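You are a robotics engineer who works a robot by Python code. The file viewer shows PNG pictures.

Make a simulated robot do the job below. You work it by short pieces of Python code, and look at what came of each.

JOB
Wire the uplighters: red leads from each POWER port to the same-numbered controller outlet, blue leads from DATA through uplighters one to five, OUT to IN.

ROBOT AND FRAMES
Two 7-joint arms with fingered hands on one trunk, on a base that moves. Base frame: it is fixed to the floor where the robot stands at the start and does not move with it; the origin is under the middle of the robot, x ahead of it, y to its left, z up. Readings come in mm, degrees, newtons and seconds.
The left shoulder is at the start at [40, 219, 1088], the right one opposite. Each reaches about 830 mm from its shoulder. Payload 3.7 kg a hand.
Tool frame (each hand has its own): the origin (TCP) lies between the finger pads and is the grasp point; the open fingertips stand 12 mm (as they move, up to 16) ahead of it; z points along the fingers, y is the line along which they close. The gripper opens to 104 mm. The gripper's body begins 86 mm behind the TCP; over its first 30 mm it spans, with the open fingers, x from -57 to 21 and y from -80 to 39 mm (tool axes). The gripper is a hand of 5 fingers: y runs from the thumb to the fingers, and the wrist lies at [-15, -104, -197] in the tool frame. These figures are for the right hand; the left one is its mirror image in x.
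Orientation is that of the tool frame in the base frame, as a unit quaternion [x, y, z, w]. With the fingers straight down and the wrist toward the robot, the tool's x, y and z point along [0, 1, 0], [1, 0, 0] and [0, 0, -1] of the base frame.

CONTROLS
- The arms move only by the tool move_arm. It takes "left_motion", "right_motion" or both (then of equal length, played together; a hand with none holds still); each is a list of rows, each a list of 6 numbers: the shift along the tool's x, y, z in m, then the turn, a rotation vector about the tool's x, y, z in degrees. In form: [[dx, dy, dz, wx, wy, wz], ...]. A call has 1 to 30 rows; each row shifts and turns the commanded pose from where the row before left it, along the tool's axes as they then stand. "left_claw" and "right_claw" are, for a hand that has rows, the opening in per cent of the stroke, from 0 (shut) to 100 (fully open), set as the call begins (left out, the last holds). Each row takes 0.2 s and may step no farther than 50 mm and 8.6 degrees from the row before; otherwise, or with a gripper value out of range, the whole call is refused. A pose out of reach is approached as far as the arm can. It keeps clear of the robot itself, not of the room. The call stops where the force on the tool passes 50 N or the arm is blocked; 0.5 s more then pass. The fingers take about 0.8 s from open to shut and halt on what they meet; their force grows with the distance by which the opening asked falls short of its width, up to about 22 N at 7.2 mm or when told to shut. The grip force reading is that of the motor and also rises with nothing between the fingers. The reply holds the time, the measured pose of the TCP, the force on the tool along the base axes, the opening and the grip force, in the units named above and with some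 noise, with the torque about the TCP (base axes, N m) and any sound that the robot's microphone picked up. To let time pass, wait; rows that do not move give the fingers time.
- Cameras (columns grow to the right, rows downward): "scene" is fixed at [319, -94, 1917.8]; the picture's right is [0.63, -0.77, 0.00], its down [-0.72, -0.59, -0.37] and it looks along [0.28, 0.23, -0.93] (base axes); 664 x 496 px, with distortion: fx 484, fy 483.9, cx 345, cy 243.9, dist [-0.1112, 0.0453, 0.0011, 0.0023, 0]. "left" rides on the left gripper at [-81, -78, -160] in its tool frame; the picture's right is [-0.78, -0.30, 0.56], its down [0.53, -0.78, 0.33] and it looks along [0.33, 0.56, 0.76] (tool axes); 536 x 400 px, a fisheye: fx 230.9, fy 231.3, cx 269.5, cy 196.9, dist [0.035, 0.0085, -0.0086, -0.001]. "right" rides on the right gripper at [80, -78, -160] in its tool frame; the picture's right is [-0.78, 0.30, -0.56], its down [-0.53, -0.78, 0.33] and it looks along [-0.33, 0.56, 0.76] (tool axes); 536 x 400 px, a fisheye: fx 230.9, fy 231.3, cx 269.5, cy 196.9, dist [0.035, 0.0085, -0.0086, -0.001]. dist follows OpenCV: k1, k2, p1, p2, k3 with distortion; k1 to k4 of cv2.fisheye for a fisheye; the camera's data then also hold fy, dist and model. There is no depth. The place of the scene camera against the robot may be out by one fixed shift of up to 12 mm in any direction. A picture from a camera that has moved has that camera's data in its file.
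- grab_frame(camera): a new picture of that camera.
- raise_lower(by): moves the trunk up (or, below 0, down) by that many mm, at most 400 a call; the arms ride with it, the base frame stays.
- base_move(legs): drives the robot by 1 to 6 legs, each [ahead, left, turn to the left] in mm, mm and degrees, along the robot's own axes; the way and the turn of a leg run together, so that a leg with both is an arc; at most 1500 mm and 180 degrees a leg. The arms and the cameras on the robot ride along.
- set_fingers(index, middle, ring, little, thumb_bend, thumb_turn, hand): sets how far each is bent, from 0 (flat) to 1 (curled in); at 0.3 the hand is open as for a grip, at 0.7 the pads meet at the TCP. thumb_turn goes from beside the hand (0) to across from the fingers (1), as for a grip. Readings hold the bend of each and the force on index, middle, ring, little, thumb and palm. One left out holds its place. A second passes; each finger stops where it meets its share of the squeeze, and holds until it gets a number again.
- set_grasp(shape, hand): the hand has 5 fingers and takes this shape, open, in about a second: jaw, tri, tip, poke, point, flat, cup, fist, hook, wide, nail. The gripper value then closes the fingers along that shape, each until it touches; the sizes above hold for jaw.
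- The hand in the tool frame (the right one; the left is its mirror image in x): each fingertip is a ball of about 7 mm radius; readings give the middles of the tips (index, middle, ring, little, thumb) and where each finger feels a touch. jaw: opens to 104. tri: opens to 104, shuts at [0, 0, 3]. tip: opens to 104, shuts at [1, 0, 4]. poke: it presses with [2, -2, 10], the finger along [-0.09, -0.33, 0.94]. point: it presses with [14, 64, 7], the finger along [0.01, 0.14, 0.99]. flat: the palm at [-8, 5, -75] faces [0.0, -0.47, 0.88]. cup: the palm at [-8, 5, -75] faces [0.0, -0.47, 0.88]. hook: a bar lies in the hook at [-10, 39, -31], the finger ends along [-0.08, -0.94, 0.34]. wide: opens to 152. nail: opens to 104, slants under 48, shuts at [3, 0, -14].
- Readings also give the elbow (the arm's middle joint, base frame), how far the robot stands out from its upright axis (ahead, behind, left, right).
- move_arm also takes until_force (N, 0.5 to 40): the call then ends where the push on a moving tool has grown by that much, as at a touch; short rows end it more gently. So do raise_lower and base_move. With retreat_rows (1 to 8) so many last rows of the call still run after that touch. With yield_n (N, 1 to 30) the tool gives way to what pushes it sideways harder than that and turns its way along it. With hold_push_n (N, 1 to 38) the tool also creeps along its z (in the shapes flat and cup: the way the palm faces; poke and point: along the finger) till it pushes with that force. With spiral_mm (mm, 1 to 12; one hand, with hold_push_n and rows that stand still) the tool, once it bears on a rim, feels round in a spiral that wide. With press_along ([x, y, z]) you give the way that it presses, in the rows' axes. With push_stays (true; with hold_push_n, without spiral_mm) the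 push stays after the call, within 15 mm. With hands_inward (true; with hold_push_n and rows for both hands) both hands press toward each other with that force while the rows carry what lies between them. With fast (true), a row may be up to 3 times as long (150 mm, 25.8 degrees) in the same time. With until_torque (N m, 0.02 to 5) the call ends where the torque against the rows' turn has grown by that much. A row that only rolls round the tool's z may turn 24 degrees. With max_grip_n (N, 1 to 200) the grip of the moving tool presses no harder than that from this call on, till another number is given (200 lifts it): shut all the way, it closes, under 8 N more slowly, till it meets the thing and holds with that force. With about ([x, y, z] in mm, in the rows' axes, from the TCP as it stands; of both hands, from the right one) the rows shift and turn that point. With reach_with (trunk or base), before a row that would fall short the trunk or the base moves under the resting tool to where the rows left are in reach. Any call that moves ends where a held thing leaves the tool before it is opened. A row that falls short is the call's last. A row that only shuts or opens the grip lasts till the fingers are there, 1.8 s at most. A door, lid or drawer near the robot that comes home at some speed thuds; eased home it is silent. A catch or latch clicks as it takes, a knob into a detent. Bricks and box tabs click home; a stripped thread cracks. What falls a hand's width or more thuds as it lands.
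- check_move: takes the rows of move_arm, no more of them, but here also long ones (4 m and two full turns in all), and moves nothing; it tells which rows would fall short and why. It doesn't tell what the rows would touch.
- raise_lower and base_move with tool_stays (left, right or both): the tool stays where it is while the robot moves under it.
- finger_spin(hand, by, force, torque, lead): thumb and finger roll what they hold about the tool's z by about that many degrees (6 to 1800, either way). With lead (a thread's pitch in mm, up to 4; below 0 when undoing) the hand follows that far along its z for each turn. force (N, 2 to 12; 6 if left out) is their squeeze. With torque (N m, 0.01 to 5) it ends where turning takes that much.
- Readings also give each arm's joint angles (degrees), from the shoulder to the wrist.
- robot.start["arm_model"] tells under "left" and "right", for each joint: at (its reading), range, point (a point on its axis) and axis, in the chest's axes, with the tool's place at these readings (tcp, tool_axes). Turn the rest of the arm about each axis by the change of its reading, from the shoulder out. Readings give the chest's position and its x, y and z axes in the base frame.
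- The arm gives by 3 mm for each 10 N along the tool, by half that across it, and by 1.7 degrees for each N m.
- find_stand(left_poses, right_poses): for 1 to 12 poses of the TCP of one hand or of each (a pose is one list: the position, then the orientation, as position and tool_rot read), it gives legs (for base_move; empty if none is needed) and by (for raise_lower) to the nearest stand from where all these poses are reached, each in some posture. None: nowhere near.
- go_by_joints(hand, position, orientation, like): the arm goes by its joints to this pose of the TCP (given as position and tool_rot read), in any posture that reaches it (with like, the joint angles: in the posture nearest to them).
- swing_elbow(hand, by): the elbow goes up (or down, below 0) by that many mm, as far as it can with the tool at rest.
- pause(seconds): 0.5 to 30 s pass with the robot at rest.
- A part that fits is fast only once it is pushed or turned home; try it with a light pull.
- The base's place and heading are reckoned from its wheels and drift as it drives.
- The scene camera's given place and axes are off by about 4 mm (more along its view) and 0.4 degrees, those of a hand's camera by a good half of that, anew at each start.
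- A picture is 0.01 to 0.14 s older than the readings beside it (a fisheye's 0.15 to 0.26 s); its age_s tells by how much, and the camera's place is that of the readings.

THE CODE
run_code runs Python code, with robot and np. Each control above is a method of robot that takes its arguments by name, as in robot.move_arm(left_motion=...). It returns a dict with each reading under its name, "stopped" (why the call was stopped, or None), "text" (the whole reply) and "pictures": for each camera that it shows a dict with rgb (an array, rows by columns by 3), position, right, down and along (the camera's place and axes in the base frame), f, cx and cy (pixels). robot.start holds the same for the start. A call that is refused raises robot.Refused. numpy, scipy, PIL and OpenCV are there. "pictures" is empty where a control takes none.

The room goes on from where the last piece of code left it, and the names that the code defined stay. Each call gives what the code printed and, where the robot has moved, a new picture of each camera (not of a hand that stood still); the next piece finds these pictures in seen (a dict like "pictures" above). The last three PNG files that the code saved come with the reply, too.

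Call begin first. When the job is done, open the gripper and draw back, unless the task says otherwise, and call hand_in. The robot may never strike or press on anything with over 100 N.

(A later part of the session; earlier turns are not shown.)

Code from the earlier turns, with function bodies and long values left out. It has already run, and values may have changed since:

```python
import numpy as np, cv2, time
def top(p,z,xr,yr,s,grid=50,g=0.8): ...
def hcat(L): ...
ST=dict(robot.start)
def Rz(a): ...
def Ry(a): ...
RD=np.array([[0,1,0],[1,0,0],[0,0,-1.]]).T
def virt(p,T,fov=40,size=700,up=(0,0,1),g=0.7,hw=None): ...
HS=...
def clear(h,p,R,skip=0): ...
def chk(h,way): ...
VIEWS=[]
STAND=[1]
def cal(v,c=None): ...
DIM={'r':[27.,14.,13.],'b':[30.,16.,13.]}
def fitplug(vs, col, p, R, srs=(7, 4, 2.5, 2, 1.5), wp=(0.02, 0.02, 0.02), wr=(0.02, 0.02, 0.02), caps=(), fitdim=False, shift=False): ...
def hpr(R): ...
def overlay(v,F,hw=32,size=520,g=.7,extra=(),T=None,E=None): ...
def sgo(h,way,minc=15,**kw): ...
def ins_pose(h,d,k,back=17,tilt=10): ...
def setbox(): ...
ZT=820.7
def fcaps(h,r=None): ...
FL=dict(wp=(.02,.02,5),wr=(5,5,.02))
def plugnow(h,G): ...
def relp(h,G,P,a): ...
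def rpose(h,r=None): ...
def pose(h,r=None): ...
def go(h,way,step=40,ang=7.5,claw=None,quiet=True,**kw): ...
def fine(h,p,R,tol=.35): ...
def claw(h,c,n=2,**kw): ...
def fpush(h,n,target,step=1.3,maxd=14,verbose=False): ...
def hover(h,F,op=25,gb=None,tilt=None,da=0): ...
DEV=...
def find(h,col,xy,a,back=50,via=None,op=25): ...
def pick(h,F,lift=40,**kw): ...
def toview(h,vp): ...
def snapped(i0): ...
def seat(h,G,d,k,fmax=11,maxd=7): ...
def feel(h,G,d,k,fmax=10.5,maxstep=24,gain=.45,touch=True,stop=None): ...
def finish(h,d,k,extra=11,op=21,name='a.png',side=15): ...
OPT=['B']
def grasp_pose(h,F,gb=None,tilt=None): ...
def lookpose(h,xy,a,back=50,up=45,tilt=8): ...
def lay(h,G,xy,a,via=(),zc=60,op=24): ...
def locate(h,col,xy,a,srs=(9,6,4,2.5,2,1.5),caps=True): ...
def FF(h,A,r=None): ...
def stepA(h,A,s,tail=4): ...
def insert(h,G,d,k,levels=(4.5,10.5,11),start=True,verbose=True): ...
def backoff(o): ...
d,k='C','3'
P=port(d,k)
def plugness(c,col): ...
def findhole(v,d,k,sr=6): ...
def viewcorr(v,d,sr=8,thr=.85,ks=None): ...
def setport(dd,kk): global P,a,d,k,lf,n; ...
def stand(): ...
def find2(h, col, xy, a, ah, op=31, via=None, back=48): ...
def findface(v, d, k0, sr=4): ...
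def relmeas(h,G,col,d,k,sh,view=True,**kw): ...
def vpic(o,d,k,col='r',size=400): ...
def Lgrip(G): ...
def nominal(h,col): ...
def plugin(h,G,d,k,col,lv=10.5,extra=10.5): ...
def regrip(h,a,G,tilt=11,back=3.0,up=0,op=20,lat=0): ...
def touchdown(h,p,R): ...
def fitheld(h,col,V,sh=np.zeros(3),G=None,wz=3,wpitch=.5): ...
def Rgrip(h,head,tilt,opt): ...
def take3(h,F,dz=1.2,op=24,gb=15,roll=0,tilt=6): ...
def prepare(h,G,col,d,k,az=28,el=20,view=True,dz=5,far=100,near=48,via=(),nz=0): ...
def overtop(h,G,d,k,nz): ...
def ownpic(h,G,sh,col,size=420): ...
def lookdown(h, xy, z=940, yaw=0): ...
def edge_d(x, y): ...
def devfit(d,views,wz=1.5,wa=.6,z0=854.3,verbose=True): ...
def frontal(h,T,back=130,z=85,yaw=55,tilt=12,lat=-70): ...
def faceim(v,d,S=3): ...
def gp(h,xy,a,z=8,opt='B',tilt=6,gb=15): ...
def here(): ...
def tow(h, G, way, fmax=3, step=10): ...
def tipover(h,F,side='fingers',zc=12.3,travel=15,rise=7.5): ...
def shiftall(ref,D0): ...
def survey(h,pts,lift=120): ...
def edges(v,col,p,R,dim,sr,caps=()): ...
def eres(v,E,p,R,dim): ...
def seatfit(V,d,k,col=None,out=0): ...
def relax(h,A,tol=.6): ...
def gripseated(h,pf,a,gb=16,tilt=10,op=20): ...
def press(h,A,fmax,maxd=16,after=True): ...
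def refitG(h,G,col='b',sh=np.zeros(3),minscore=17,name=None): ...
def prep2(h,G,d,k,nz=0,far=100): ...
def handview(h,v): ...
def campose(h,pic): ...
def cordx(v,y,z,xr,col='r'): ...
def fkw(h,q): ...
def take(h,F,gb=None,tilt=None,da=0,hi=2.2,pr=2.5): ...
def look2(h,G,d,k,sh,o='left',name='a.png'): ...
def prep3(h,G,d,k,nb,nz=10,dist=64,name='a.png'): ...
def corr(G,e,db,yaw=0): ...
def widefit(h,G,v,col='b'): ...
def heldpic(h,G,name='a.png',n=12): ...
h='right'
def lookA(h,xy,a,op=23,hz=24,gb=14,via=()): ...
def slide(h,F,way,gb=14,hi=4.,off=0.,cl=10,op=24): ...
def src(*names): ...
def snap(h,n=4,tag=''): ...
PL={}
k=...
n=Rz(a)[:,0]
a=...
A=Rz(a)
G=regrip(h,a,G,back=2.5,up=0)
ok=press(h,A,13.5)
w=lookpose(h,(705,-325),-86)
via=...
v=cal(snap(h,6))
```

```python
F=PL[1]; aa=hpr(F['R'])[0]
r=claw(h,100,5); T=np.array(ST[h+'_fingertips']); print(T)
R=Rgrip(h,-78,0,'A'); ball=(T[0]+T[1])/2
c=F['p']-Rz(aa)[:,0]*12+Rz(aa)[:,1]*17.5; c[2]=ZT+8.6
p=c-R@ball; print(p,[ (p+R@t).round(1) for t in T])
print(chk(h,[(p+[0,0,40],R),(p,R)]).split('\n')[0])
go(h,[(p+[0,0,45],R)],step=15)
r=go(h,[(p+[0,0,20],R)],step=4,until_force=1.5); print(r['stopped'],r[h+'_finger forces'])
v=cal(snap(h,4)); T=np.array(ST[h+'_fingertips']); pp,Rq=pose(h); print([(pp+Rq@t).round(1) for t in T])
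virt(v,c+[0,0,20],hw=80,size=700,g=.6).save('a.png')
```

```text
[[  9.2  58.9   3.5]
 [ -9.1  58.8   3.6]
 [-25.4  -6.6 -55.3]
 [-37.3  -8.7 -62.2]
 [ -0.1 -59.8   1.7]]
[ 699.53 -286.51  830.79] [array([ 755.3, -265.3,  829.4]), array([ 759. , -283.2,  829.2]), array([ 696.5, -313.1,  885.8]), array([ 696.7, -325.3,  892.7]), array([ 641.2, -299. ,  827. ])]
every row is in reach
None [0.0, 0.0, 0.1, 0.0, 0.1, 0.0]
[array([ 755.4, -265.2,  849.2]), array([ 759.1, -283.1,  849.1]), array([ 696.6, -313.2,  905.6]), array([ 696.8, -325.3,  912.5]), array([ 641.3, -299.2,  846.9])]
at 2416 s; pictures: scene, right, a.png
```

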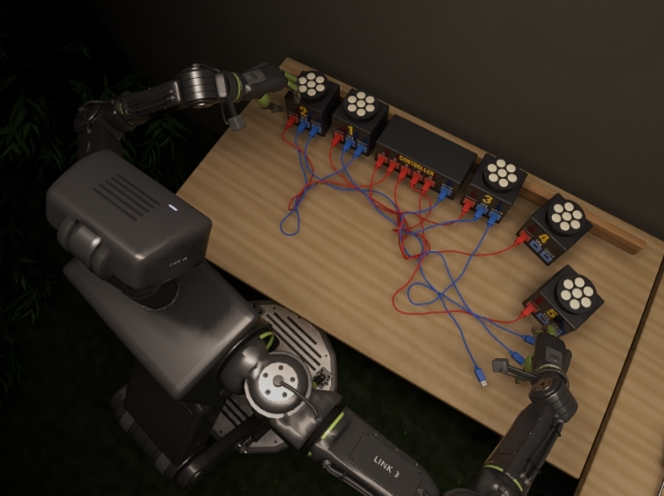

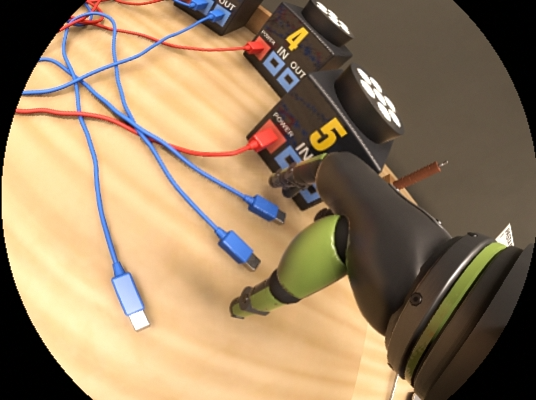

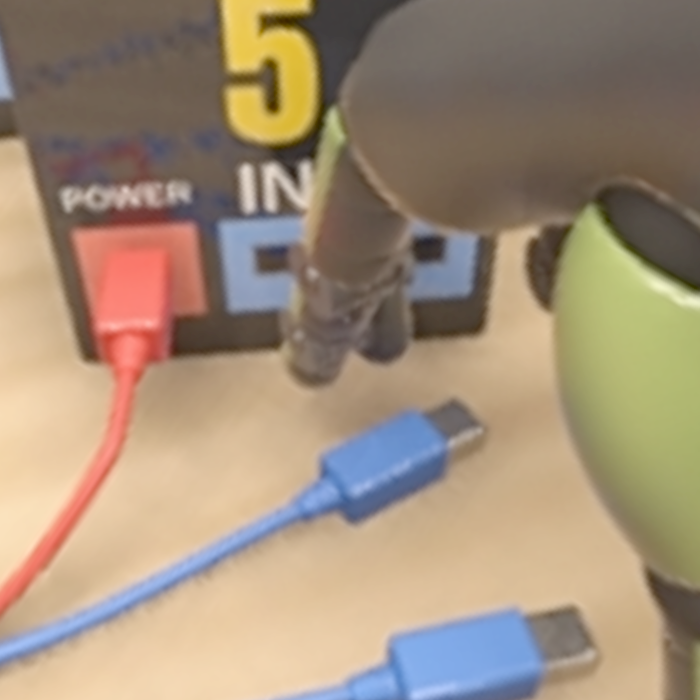

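```python
R=Rz(-78)@Rz(90)@RD   # no roll: thumb a little higher than the fingers
c[2]=ZT+8.0; p=c-R@ball; print([(p+R@t).round(1) for t in T])
r=go(h,[(p+[0,0,12],R)],step=4,until_force=1.5); fine(h,p+[0,0,12],R)
r=go(h,[(p,R)],step=1.5,until_force=1.5); print(r['stopped'],r[h+'_finger forces'],pose(h)[0]-p)
p,R=pose(h); u=np.array([-1,-.1,0.])
r=go(h,[(p+u*19,R)],step=2,until_force=3); print(r['stopped'],r[h+'_finger forces'])
go(h,[(p+u*17,R),(p+u*17+[0,0,30],R)],step=6)
F=locate(h,'b',(729,-292),-78); overlay(F['v'],F,E=F['Es'][0],size=500,hw=55,g=.6).save('a.png')
```

```text
[array([ 755.3, -265.2,  828.8]), array([ 759. , -283.2,  828.6]), array([ 698.4, -312.7,  887.6]), array([ 698.9, -324.8,  894.4]), array([ 641.1, -299. ,  830.6])]
None [0.0, 0.1, 0.1, 0.0, 0.0, 0.0] [ 0.06 -0.16  0.28]
None [0.2, 0.1, 0.1, 0.1, 0.1, 0.1]
plug [ 725.19 -294.64  826.85] -80.8 [(50, 56)] 0.15
at 2424 s; pictures: scene, right, a.png
```

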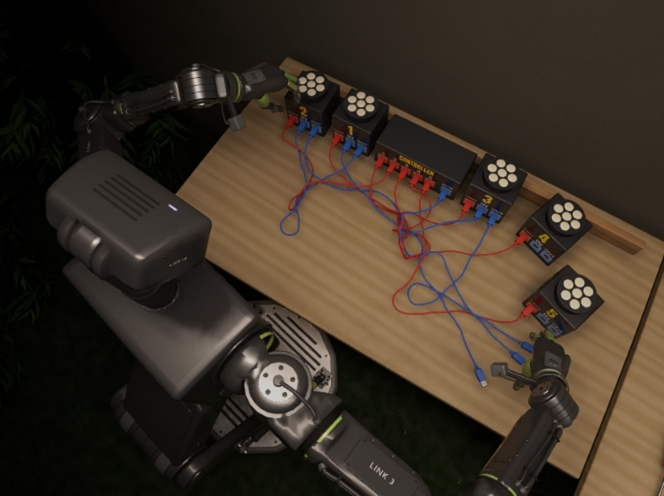

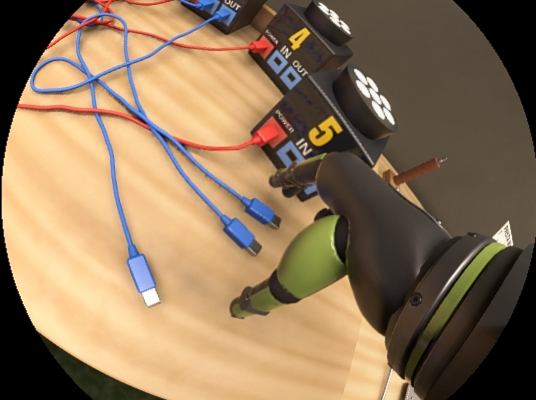

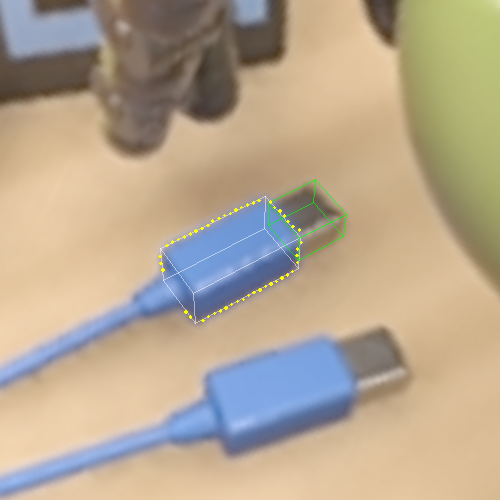

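```python
F0=F; claw(h,19,5)
F=hover(h,F0,op=19,gb=14); overlay(F['v'],F,E=F['Es'][0],size=400,hw=45,g=.6).save('b.png')
assert np.linalg.norm(F['p']-F0['p'])<2.5
F['p']=(F['p']+F0['p'])/2; F['R']=F0['R']
G=pick(h,F,lift=30,gb=14,pr=1.5); G=corr(G,[0,0,0],[0,0,0]); print(plugnow(h,G)[0],hpr(plugnow(h,G)[1]))
way=[(712,-280,65,-76),(722,-235,75,-62),(750,-180,70,-45),(785,-140,60,-30),(815,-118,45,-20)]
ok=tow(h,G,way); print(ok)
v=cal(snap(h,4)); top(v,ZT+3,(580,960),(-360,100),2.2,grid=50,g=.6).save('a.png')
```

```text
plug [ 724.92 -294.37  826.85] -80.9 [(38, 64)] 0.1
touch z 832.7 aim 832.7 [0.1, 0.0, 0.1, 0.0, 1.0, 0.0]
pressed 0.5 -1.8 [0.0, 0.0, 0.0, 0.0, 1.4, 0.0]
grip w 9.7 [10.2, 9.7, 0.0, 0.1, 19.8, 0.0] [[8.9, 7.0, 3.3], [-7.8, 7.8, 3.0], None, None, [-0.7, -8.3, 3.2]]
lifted [10.1, 9.8, 0.1, 0.0, 19.8, 0.0] [-0.3, -0.6, 0.2]
[ 726.18 -297.99  856.55] [-81.24   0.13  -0.27]
at [ 712. -280.  886.] F [ 0.03 -0.29 -0.13] [11.2, 8.9, 0.1, 0.1, 20.0, 0.0] None
at [ 722. -235.  896.] F [ 0.25  0.08 -0.3 ] [10.2, 10.5, 0.0, 0.0, 20.7, 0.1] None
at [ 750. -180.  890.] F [-0.11 -0.27 -0.13] [9.9, 10.7, 0.0, 0.1, 20.6, 0.1] None
at [ 785. -139.  880.] F [ 0.15  0.24 -0.42] [10.9, 7.7, 0.0, 0.0, 19.0, 0.0] None
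at [ 815. -118.  866.] F [-0.11 -0.13 -0.13] [11.7, 7.9, 0.0, 0.1, 19.7, 0.1] None
True
at 2456 s; pictures: scene, right, b.png, a.png
```

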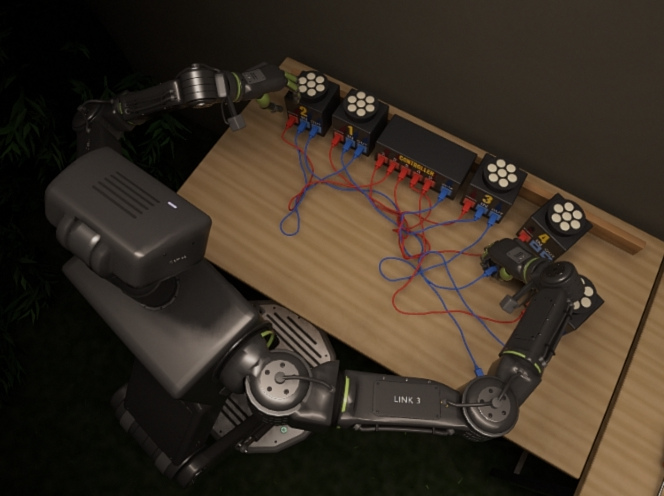

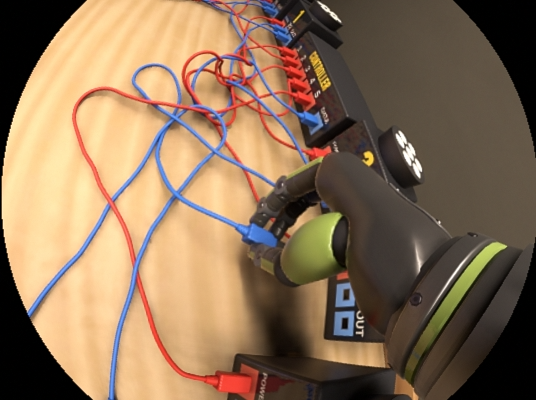

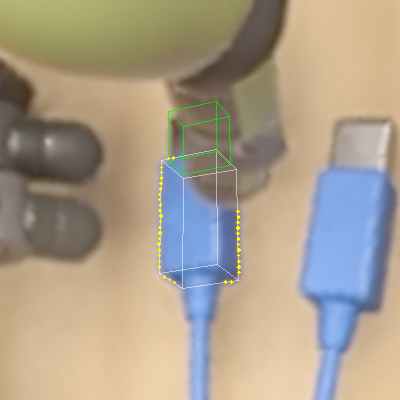

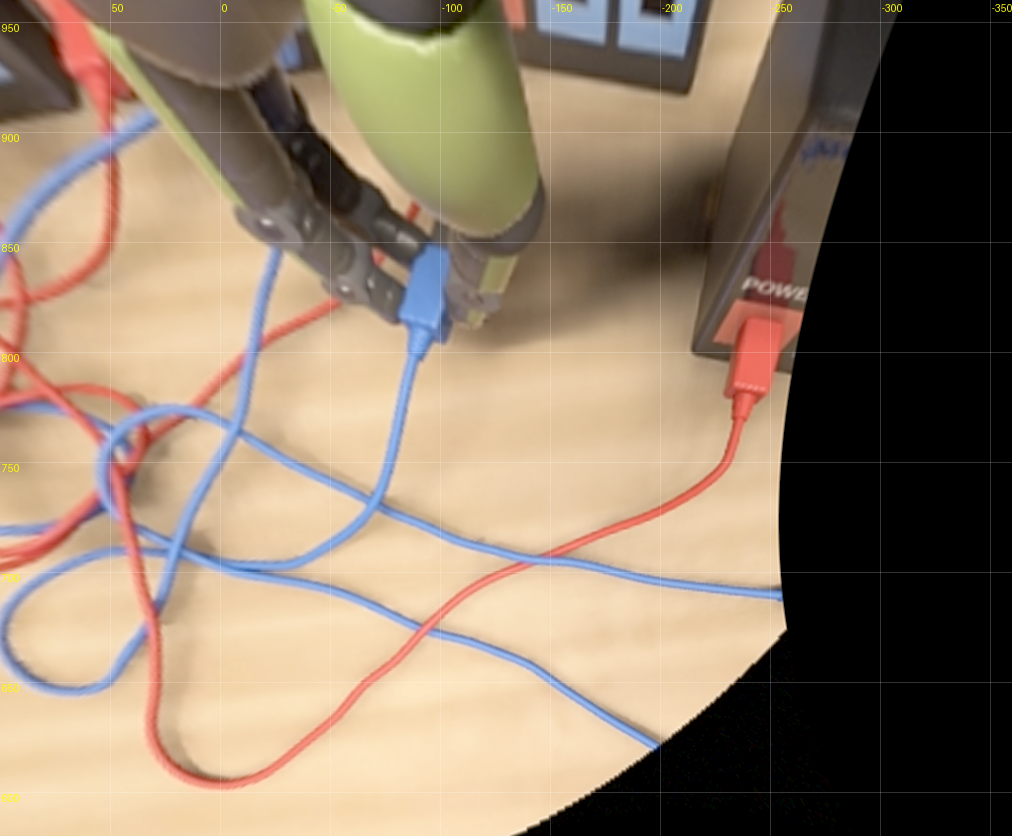

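```python
lay(h,G,(821,-112),-12,zc=40)
via=[(np.array([770,-100,ZT+110]),Rgrip(h,-40,0,'A')),(np.array([740,-100,ZT+120]),Rgrip(h,-110,0,'A')),(np.array([765,-90,ZT+100]),Rgrip(h,5,6,'B'))]
sgo(h,via,minc=10); OPT[0]='B'
F=find(h,'b',(819,-112),-10,op=23); print(F['ok'],F['p'],hpr(F['R']))
setport('4','I'); A=Rz(a)
w=ins_pose(h,d,k) if False else None
src('ins_pose','ownshift','nominal','spheres'); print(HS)
```

```text
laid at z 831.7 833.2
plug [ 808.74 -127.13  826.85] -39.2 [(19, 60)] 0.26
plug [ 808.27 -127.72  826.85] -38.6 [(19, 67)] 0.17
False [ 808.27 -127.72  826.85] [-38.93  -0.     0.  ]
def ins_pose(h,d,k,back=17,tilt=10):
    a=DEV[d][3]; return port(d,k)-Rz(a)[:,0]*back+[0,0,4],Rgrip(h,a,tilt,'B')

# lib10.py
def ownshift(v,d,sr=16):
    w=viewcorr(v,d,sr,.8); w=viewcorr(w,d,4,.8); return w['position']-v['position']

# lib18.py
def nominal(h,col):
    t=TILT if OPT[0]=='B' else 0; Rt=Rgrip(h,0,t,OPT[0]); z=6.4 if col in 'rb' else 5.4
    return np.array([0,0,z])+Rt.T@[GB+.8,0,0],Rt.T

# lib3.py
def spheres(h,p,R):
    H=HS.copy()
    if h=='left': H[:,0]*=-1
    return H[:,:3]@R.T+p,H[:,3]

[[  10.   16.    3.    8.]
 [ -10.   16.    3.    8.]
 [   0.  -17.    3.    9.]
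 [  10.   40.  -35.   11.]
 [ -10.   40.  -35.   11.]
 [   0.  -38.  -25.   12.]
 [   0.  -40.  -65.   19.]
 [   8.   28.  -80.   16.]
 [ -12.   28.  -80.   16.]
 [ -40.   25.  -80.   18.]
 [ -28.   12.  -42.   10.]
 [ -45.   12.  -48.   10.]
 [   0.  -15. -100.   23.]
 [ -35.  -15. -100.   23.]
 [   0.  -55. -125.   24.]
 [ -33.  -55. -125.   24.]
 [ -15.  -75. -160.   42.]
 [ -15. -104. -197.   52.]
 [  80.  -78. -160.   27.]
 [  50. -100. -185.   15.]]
at 2475 s; pictures: scene, right, a.png
```

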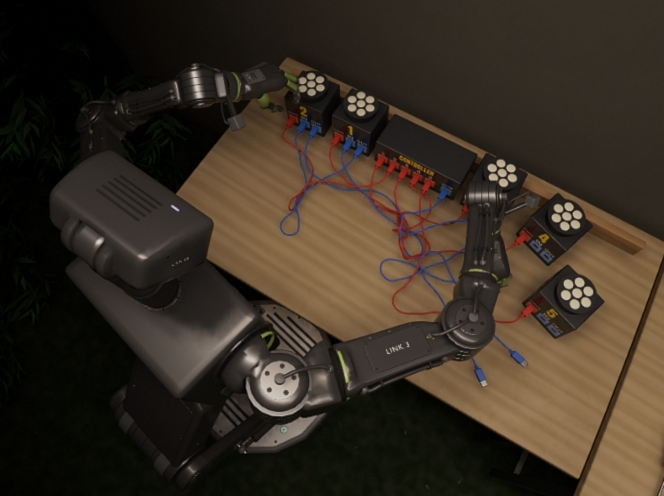

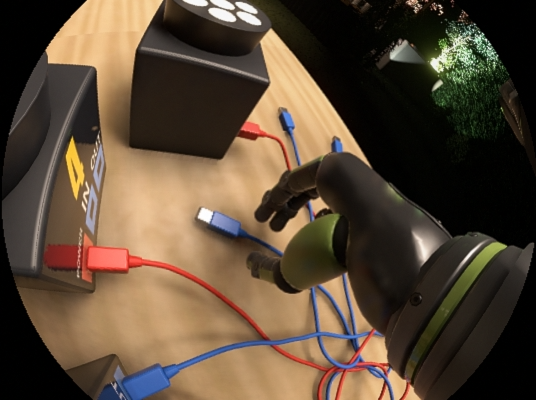

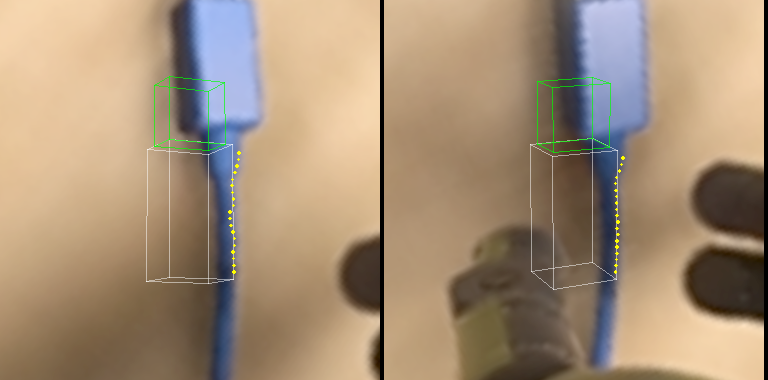

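```python
Fq=locate(h,'b',(830,-153),-36,srs=(7,5,4,2.5,2,1.5)); I0=overlay(Fq['v'],Fq,E=Fq['Es'][0],size=380,hw=38); I0.save('b.png')
print(Fq['n'])
assert Fq['n'][0][0]>40
F=find(h,'b',Fq['p'][:2],hpr(Fq['R'])[0],op=23); print(F['ok'],F['p'],hpr(F['R']))
for dd,kk in(('4','I'),('4','O')):
    w=ins_pose(h,dd,kk,back=14,tilt=6); print(dd,kk,clear(h,*w),[clear(h,w[0]-Rz(a)[:,0]*s,w[1]) for s in(20,45,100)])
```

```text
plug [ 829.56 -149.34  826.85] -30.2 [(38, 71)] 0.37
[(38, 71)]
Traceback (most recent call last):
  File "code260", line 3, in <module>
    assert Fq['n'][0][0]>40
           ^^^^^^^^^^^^^^^^
AssertionError
at 2475 s; pictures: scene, b.png
```

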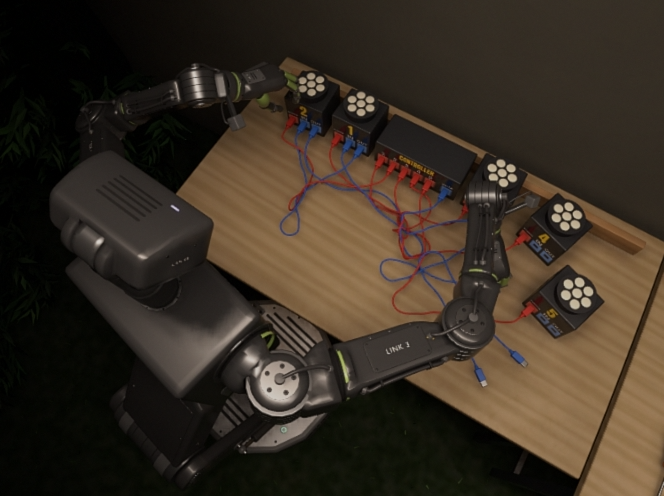

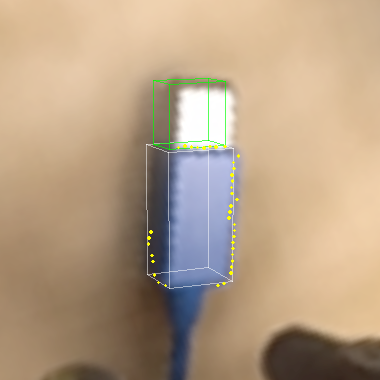

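```python
F=find(h,'b',Fq['p'][:2],-32,op=23); print(F['ok'],F['p'],hpr(F['R']))
v=cal(VIEWS[-2])
out=[]
for col in 'bc':
    Fc=fitplug([v],col,[*F['p'][:2],ZT+DIM[col][2]/2],F['R'],srs=(3,2,1.5),caps=(),**FL); print(col,Fc['p'],hpr(Fc['R']),Fc['n'],Fc['rms']); Fc['col']=col
    out.append(overlay(v,Fc,E=Fc['Es'][0],size=450,hw=26,g=.6))
hcat(out).save('b.png')
for dd,kk in(('4','I'),('4','O')):
    w=ins_pose(h,dd,kk,back=14,tilt=6); print(dd,kk,clear(h,*w),[clear(h,w[0]-Rz(a)[:,0]*s,w[1]) for s in(20,45,100)])
```

```text
plug [ 829.42 -149.9   826.85] -34.0 [(34, 61)] 0.11
plug [ 828.82 -150.23  826.85] -33.9 [(29, 68)] 0.12
True [ 828.82 -150.23  826.85] [-33.98  -0.     0.  ]
b [ 829.5  -149.93  826.85] [-33.83   0.    -0.  ] [(34, 60)] 0.17
c [ 829.34 -150.03  827.9 ] [-34.38   0.    -0.  ] [(47, 60)] 0.16
4 I (np.float64(-4.3), '4', 0) [(np.float64(15.7), '4', 0), (np.float64(25.1), 'table', 2), (np.float64(25.1), 'table', 2)]
4 O (np.float64(-5.0), '5', 4) [(np.float64(-5.2), '5', 4), (np.float64(-5.4), '5', 4), (np.float64(-5.6), '5', 3)]
at 2479 s; pictures: scene, right, a.png, b.png
```

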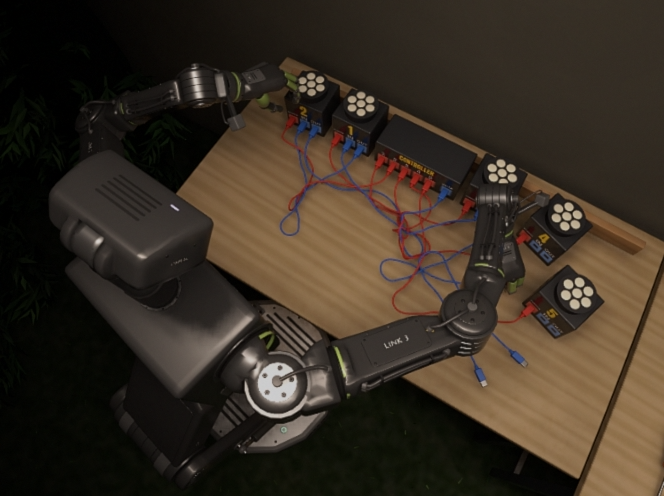

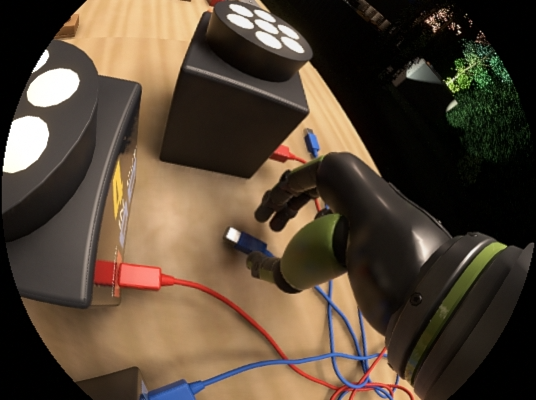

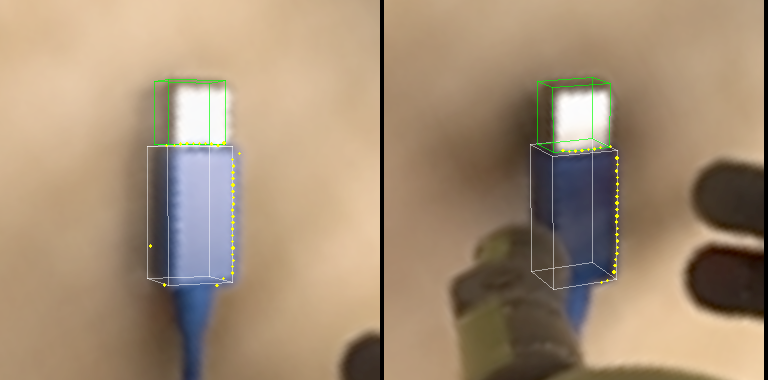

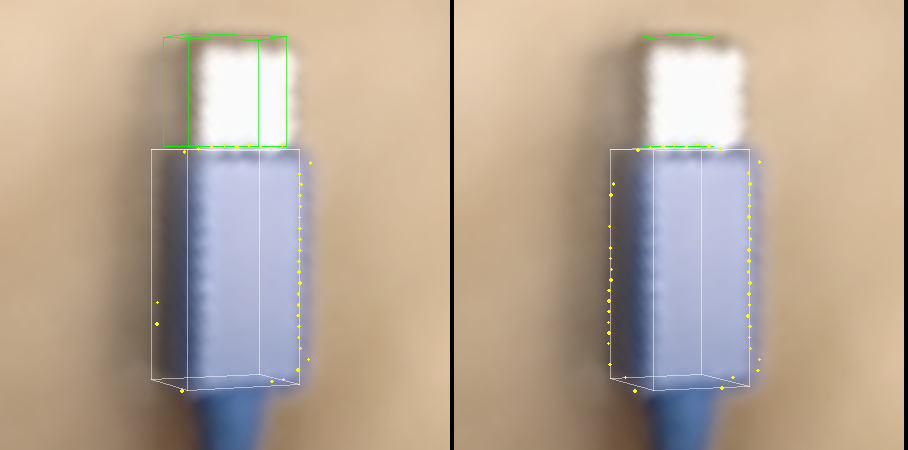

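```python
F['p']=np.array([829.0,-150.1,826.85])-Rz(-34)[:,1]*.8
G=pick(h,F,lift=32,gb=14); G=corr(G,[0,0,0],[-2.3,0,0])
setport('4','I'); A=Rz(a); print(d,k,a,P)
G,sh=prep2(h,G,d,k,nz=0); print(sh,ST[h+'_finger forces'],ST[h+'_touch'])
```

```text
touch z 832.4 aim 832.7 [0.0, 0.2, 0.0, 0.1, 0.1, 0.0]
pressed 1.0 -2.1 [0.0, 0.6, 0.0, 0.0, 1.8, 0.0]
grip w 9.1 [10.0, 12.3, 0.0, 0.0, 21.2, 0.0] [[8.0, 6.9, 3.3], [-9.0, 7.1, 3.7], None, None, [0.3, -8.8, 3.1]]
lifted [10.1, 10.5, 0.0, 0.0, 20.7, 0.1] [0.6, -0.2, 0.4]
4 I -10.565905018750717 [ 926.91 -160.78  854.33]
at [ 828. -142.  864.] F [-0.08 -0.03 -0.44] [10.7, 10.3, 0.0, 0.1, 21.0, 0.0] None
  cam shift [ 1.2  -0.41  0.  ] [('I', 0.89), ('O', 0.86)] res 0.1
  scores [(23, 1.9), (22, 1.3), (21, 1.5), (21, 1.7)]
refit score 23 d [0.3  0.5  0.02] [1.89 0.09 0.02] L 14.1 used
F [-0.37 -0.05 -0.29]
  scores [(21, -1.4), (21, -1.3), (21, -0.7), (20, -1.1)]
refit score 21 d [ 0.17 -0.18 -0.02] [-1.4  -0.11 -0.03] L 14.3 kept old
[ 1.26 -0.52 -0.21] [10.7, 10.2, 0.1, 0.0, 21.0, 0.1] [[9.0, 7.2, 4.4], [-9.2, 7.6, 3.4], None, None, [1.5, -8.3, 3.4]]
at 2496 s; pictures: scene, right, a.png
```

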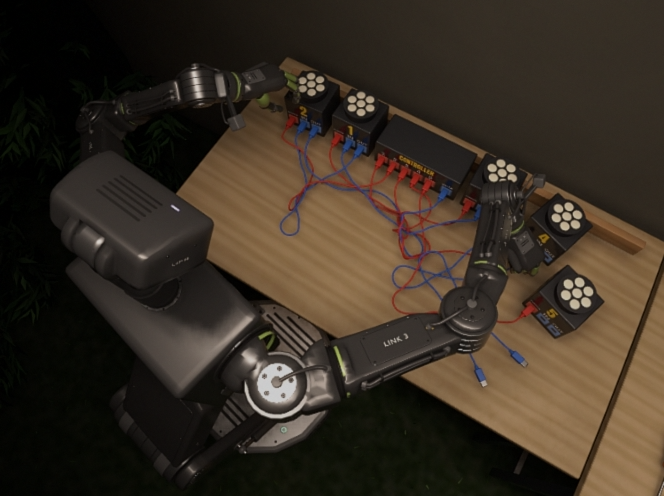

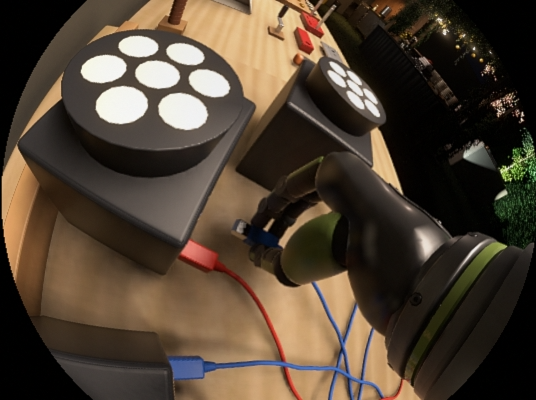

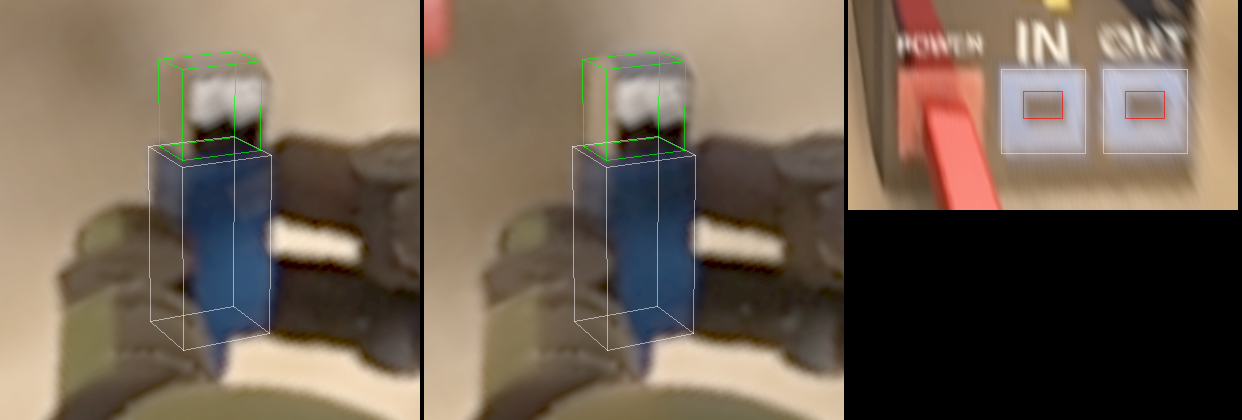

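```python
G=corr(G,[0,0,0],[0.1,-0.6,0],-1.4)
ok=insert(h,G,d,k,levels=(4.5,7))
print(relp(h,G,P,a))
```

```text
-13.5:(-0.1 -0.3 -0.2) -12.2:(-0.3 0.2 -0.1) -10.9:(-0.6 -0.6 -0.2) -9.6:(-1.6 -0.7 -0.3) -8.3:(-3.2 -1.4 -0.1) -7.5:(-4.4 -1.4 -0.2) -6.7:(-3.1 -1.1 -0.3) -5.9:(-3.4 -0.2 0.4) -5.1:(-4.4 -1.2 0.4) -4.3:(-3.8 -1.2 -0.6) -3.5:(-6.1 -0.8 0.1) RELAX -6.4:(0.1 -0.7 -1.4) -6.4,-0.3,-0.9:(1.1 0.1 -0.7) -6.4,-0.3,-1.4:(1.1 1.0 0.9) -6.4,0.4,-0.8:(0.2 0.2 -0.6) 
 -5.1:(-3.4 -0.7 0.2) -3.8:(-4.9 -0.6 0.1) -3.0:(-5.4 -0.4 0.5) -2.2:(-6.1 -0.2 0.9) -1.4:(-7.4 -1.1 1.5)
snap [] [11.5, 9.8, 0.1, 0.0, 20.4, 0.1] T [ 0.02  0.   -0.02]
[-3.07  0.28 -1.05]
at 2522 s; pictures: scene, right
```

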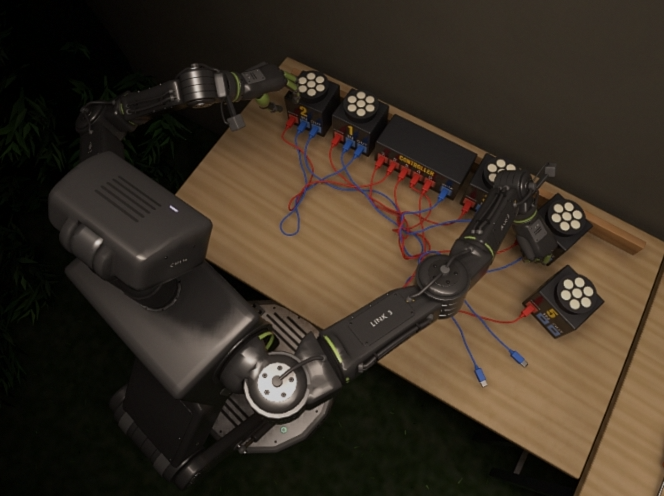

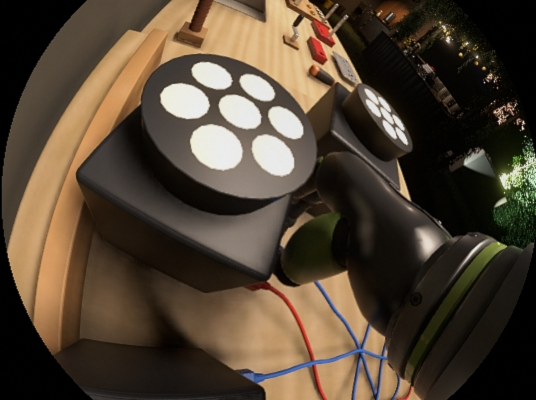

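```python
fpush(h,n,-.8); G=regrip(h,a,G,back=2.5,up=0.3); ok=press(h,A,13.5,maxd=13); print(ok,relp(h,G,P,a))
if ok: v=finish(h,d,k,extra=10.5,op=20); Fs=seatfit([v],d,k); Fs=seatfit([v],d,'P')
```

```text
open [0.0, 0.0, 0.0, 0.0, 3.0, 0.1]
regrip [11.3, 10.2, 0.1, 0.0, 20.9, 0.0] [[10.0, 7.7, 3.8], [-7.4, 6.0, 2.9], None, None, [-0.1, -7.7, 2.6]] [ 0.47 -1.17  0.34]
   !! heard: snap
2.0:(-2.5 -0.3 0.6) 4.0:(-6.0 -0.8 -0.0) 6.0:(-7.7 -1.4 1.0) 8.0:(-10.0 -2.6 1.1) 9.2:(-8.4 -1.7 1.4)
snap [(2537.6, 'snap')] [11.9, 9.8, 0.1, 0.0, 20.1, 0.0] T [ 0.01  0.04 -0.04]
True [ 2.08 -0.2   0.42]
   [(-8.4), (1.0, (-7.9)), (2.1, (-12.9))]
open [0.1, 0.1, 0.0, 0.0, 1.4, 0.0] [-0.17 -1.04  0.44]
4 I rel [-1.85 -0.26  0.05] hpr [-4.03  0.25 -0.69] [(35, 63)] 0.37
4 P rel [-3.04 -0.27 -0.05] hpr [-4.39 -0.2   0.16] [(46, 66)] 0.29
at 2548 s; pictures: scene, right, a.png
```

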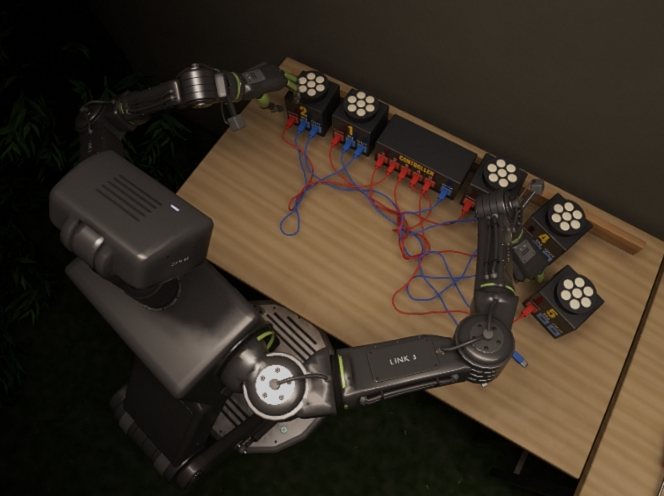

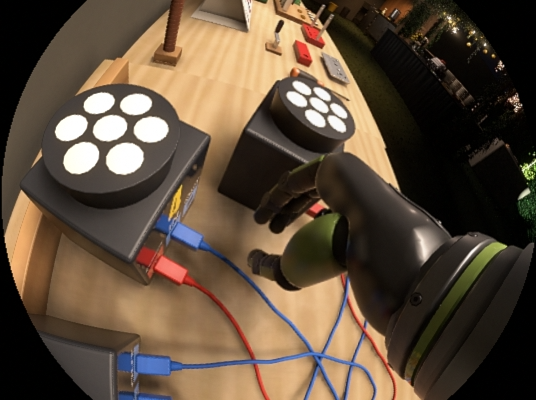

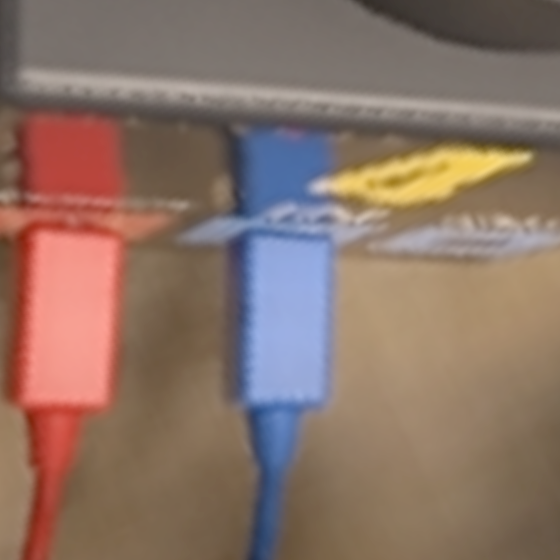

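```python
STAND[0]+=1
p,R=pose(h); go(h,[(p+[-20,10,30],R)])
for w in [(np.array([790,-120,ZT+85]),Rgrip(h,-5,10,'B')),(np.array([730,-170,ZT+85]),Rz(-45)@Ry(-12)@RD),(np.array([665,-250,ZT+75]),Rgrip(h,-3,8,'B'))]:
    try: sgo(h,[w],minc=8); snap(h,6)
    except Exception as e: print('skip',str(e)[:100])
D0={x:DEV[x].copy() for x in '45'}
devfit('4',here()); devfit('5',here()); print({x:(DEV[x]-D0[x]).round(1) for x in '45'})
vs=[cal(x) for x in here()]
hcat([faceim(vs[0],'4'),faceim(vs[1],'4'),faceim(vs[-1],'5')]).save('b.png')
top(vs[0],ZT+3,(620,980),(-330,100),2.3,grid=50,g=.6).save('a.png')
```

```text
4 2 [ 925.87 -161.27  854.4   -10.57] rms 0.64 [-0.8  0.2  0.7  0.6]
5 2 [ 788.11 -267.24  854.3   -11.04] rms 0.01 [-0.  0.  0. -0.]
{'4': array([-1. , -0.5,  0.1,  0. ]), '5': array([-0. ,  0.5, -0. , -0. ])}
at 2556 s; pictures: scene, right, b.png, a.png
```

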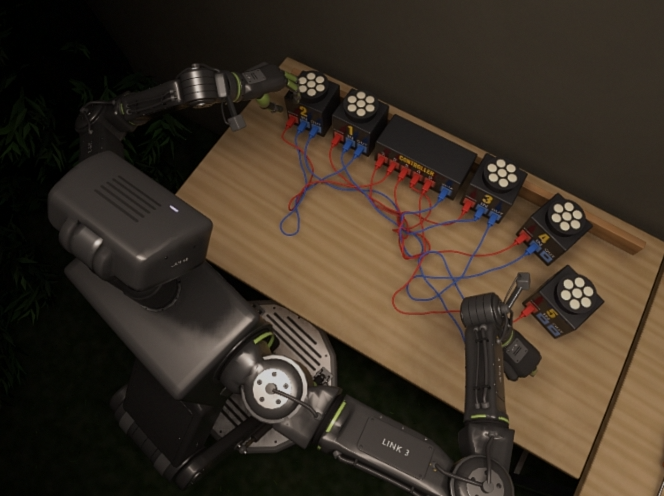

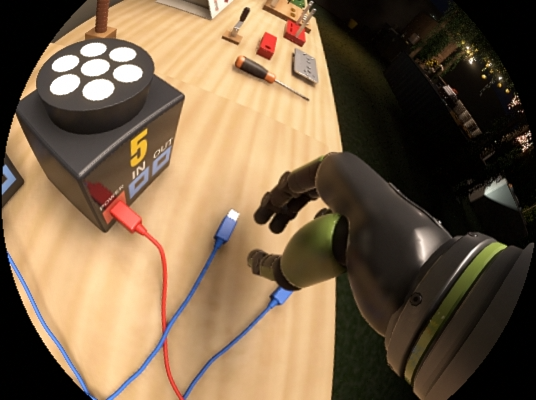

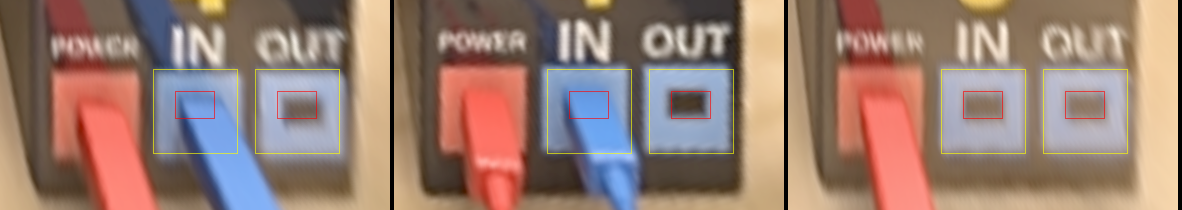

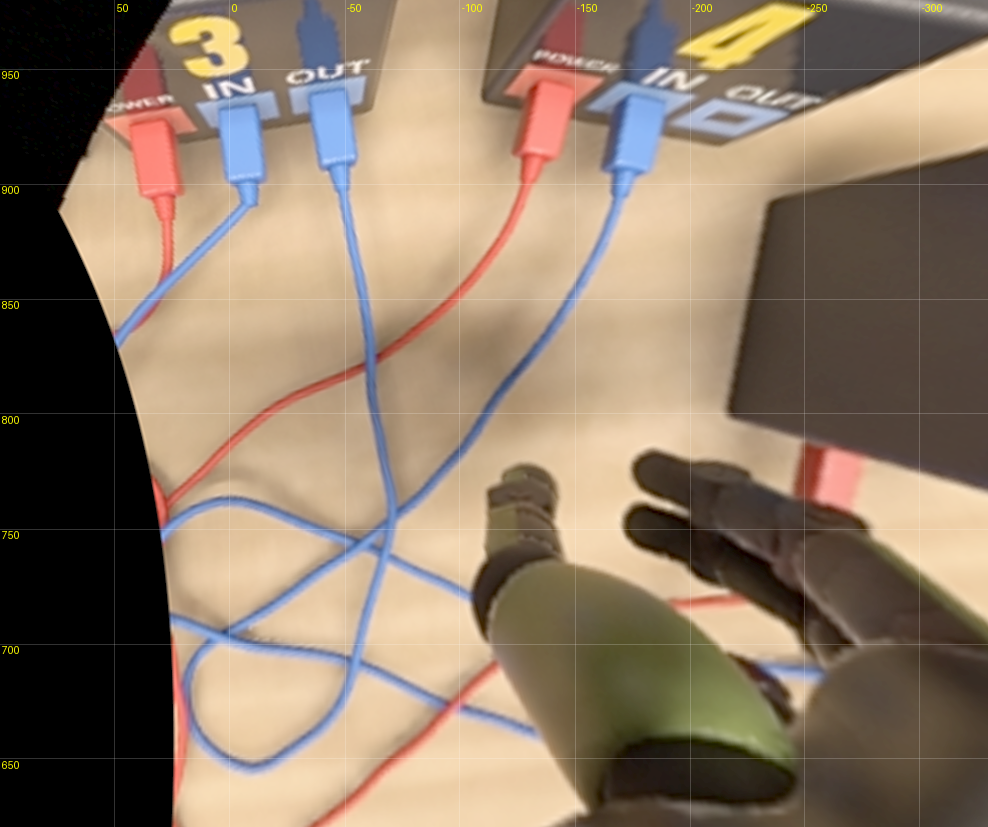

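```python
claw(h,9,3); print(ST[h+'_fingertips'])
a5=DEV['5'][3]; A5=Rz(a5); face=np.array([845.5,-225.5,ZT+13])
R=Rgrip(h,a5,6,'B'); p=face+A5[:,1]*57+A5[:,0]*3
sgo(h,[(np.array([700,-180,ZT+90]),R),(np.array([800,-140,ZT+85]),R),(p+[0,0,60],R)],minc=3)
r=go(h,[(p,R)],step=5,until_force=2); print(r['stopped'],pose(h)[0]-p,FF(h,A5),r[h+'_finger forces'])
r=go(h,[(p-A5[:,1]*20,R)],step=1,until_force=2); print(r['stopped'],A5.T@(pose(h)[0]-face),FF(h,A5),r[h+'_finger forces'],r[h+'_touch'])
```

```text
[[8.7, 11.4, 4.3], [-9.1, 11.1, 4.1], [-24.9, -7.2, -55.9], [-35.8, -8.9, -62.3], [-0.3, -11.8, 3.4]]
None [-0.2   0.56  0.34] [ 0.1  -0.32  0.46] [0.0, 0.0, 0.0, 0.0, 0.1, 0.1]
stopped in row 9 (right hand): the force on the tool changed by as much as was asked; the commanded pose now lies on the row's line, as far along as the tool got [ 1.79 50.37 -0.1 ] [-0.02  1.95 -0.06] [0.0, 0.9, 0.0, 0.0, 0.0, 0.1] [None, [-7.0, 48.7, -30.4], None, None, None]
at 2567 s; pictures: scene, right
```

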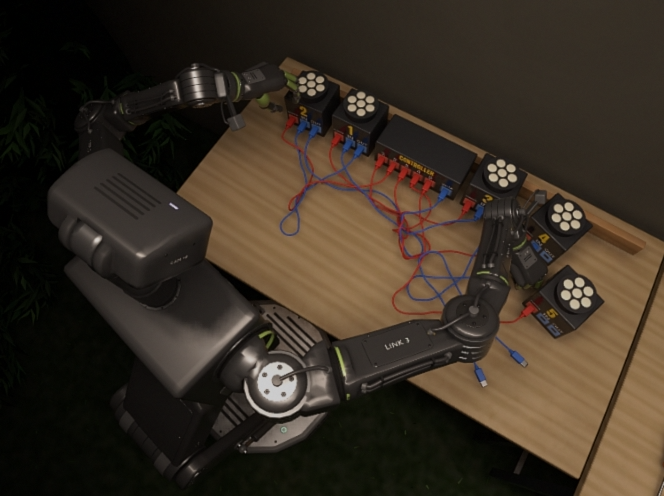

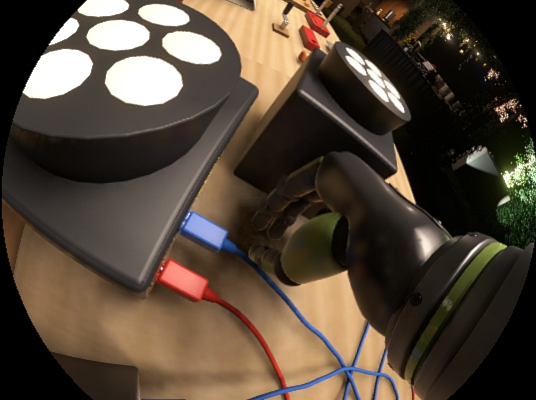

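```python
claw(h,0,4); p0=pose(h)[0].copy(); out=[]
for i in range(16):
    f=stepA(h,A5,[0,-2,0],tail=3); x=(A5.T@(rpose(h)[0]-face))[1]; out.append('%.1f:(%.1f %.1f %.1f)'%(x,*f))
    if f[1]>18 or x<31.5: break
print(' '.join(out)); print(ST[h+'_finger forces'],ST[h+'_touch'])
p,R=pose(h); go(h,[(p+A5[:,1]*14,R)],step=4); go(h,[(p+A5[:,1]*16+[0,0,70],R)],step=10)
claw(h,22,1); STAND[0]+=1
D0=DEV['5'].copy(); DEV['5'][:2]-=A5[:2,1]*13; setbox()
for w in [(np.array([790,-120,ZT+85]),Rgrip(h,-5,10,'B')),(np.array([680,-215,ZT+85]),Rz(-45)@Ry(-12)@RD),(np.array([665,-262,ZT+75]),Rgrip(h,-3,8,'B'))]:
    try: sgo(h,[w],minc=8); snap(h,6)
    except Exception as e: print('skip',str(e)[:100])
devfit('4',here()); devfit('5',here()); print((DEV['5']-D0).round(1))
vs=[cal(x) for x in here()]
hcat([faceim(vs[0],'4'),faceim(vs[1],'5'),faceim(vs[-1],'5')]).save('b.png')
top(vs[0],ZT,(720,980),(-330,0),2.6,grid=20,g=.6).save('a.png')
```

```text
49.2:(-0.3 -0.2 0.1) 46.5:(0.3 0.2 -0.2) 45.5:(0.2 0.1 0.4) 44.5:(0.1 0.1 0.1) 41.5:(-0.4 0.5 0.1) 40.0:(1.1 3.5 -0.4) 39.8:(1.7 5.4 -1.3) 39.8:(2.8 8.4 -2.4) 38.5:(0.4 9.7 -2.5) 35.3:(-2.1 9.8 -2.3) 35.1:(-2.7 11.8 -0.9) 34.3:(-3.1 13.4 0.9) 30.9:(-3.1 10.4 -0.6)
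[0.0, 10.4, 0.0, 0.1, 0.1, 0.0] [None, [-10.0, 41.0, -77.7], None, None, None]
right p [855.9, -188.3, 835.0] F [-0.1, -0.6, 0.4] w 0.0 ff [0.0, 0.1, 0.0, 0.0, 0.0, 0.1] q [83, 34, -106, 55, 60, -88, 128]
  err 4.9 mm 1.0 deg
4 2 [ 927.07 -160.92  854.38  -10.57] rms 0.44 [-0.4  0.4  0.7  0.1]
5 4 [ 785.96 -276.3   854.36   -9.63] rms 0.42 [-0.1  0.4  0.4  0.7 -0.6 -0.3 -0.2  0. ]
[-2.2 -9.1  0.1  1.4]
at 2612 s; pictures: scene, right, b.png, a.png
```

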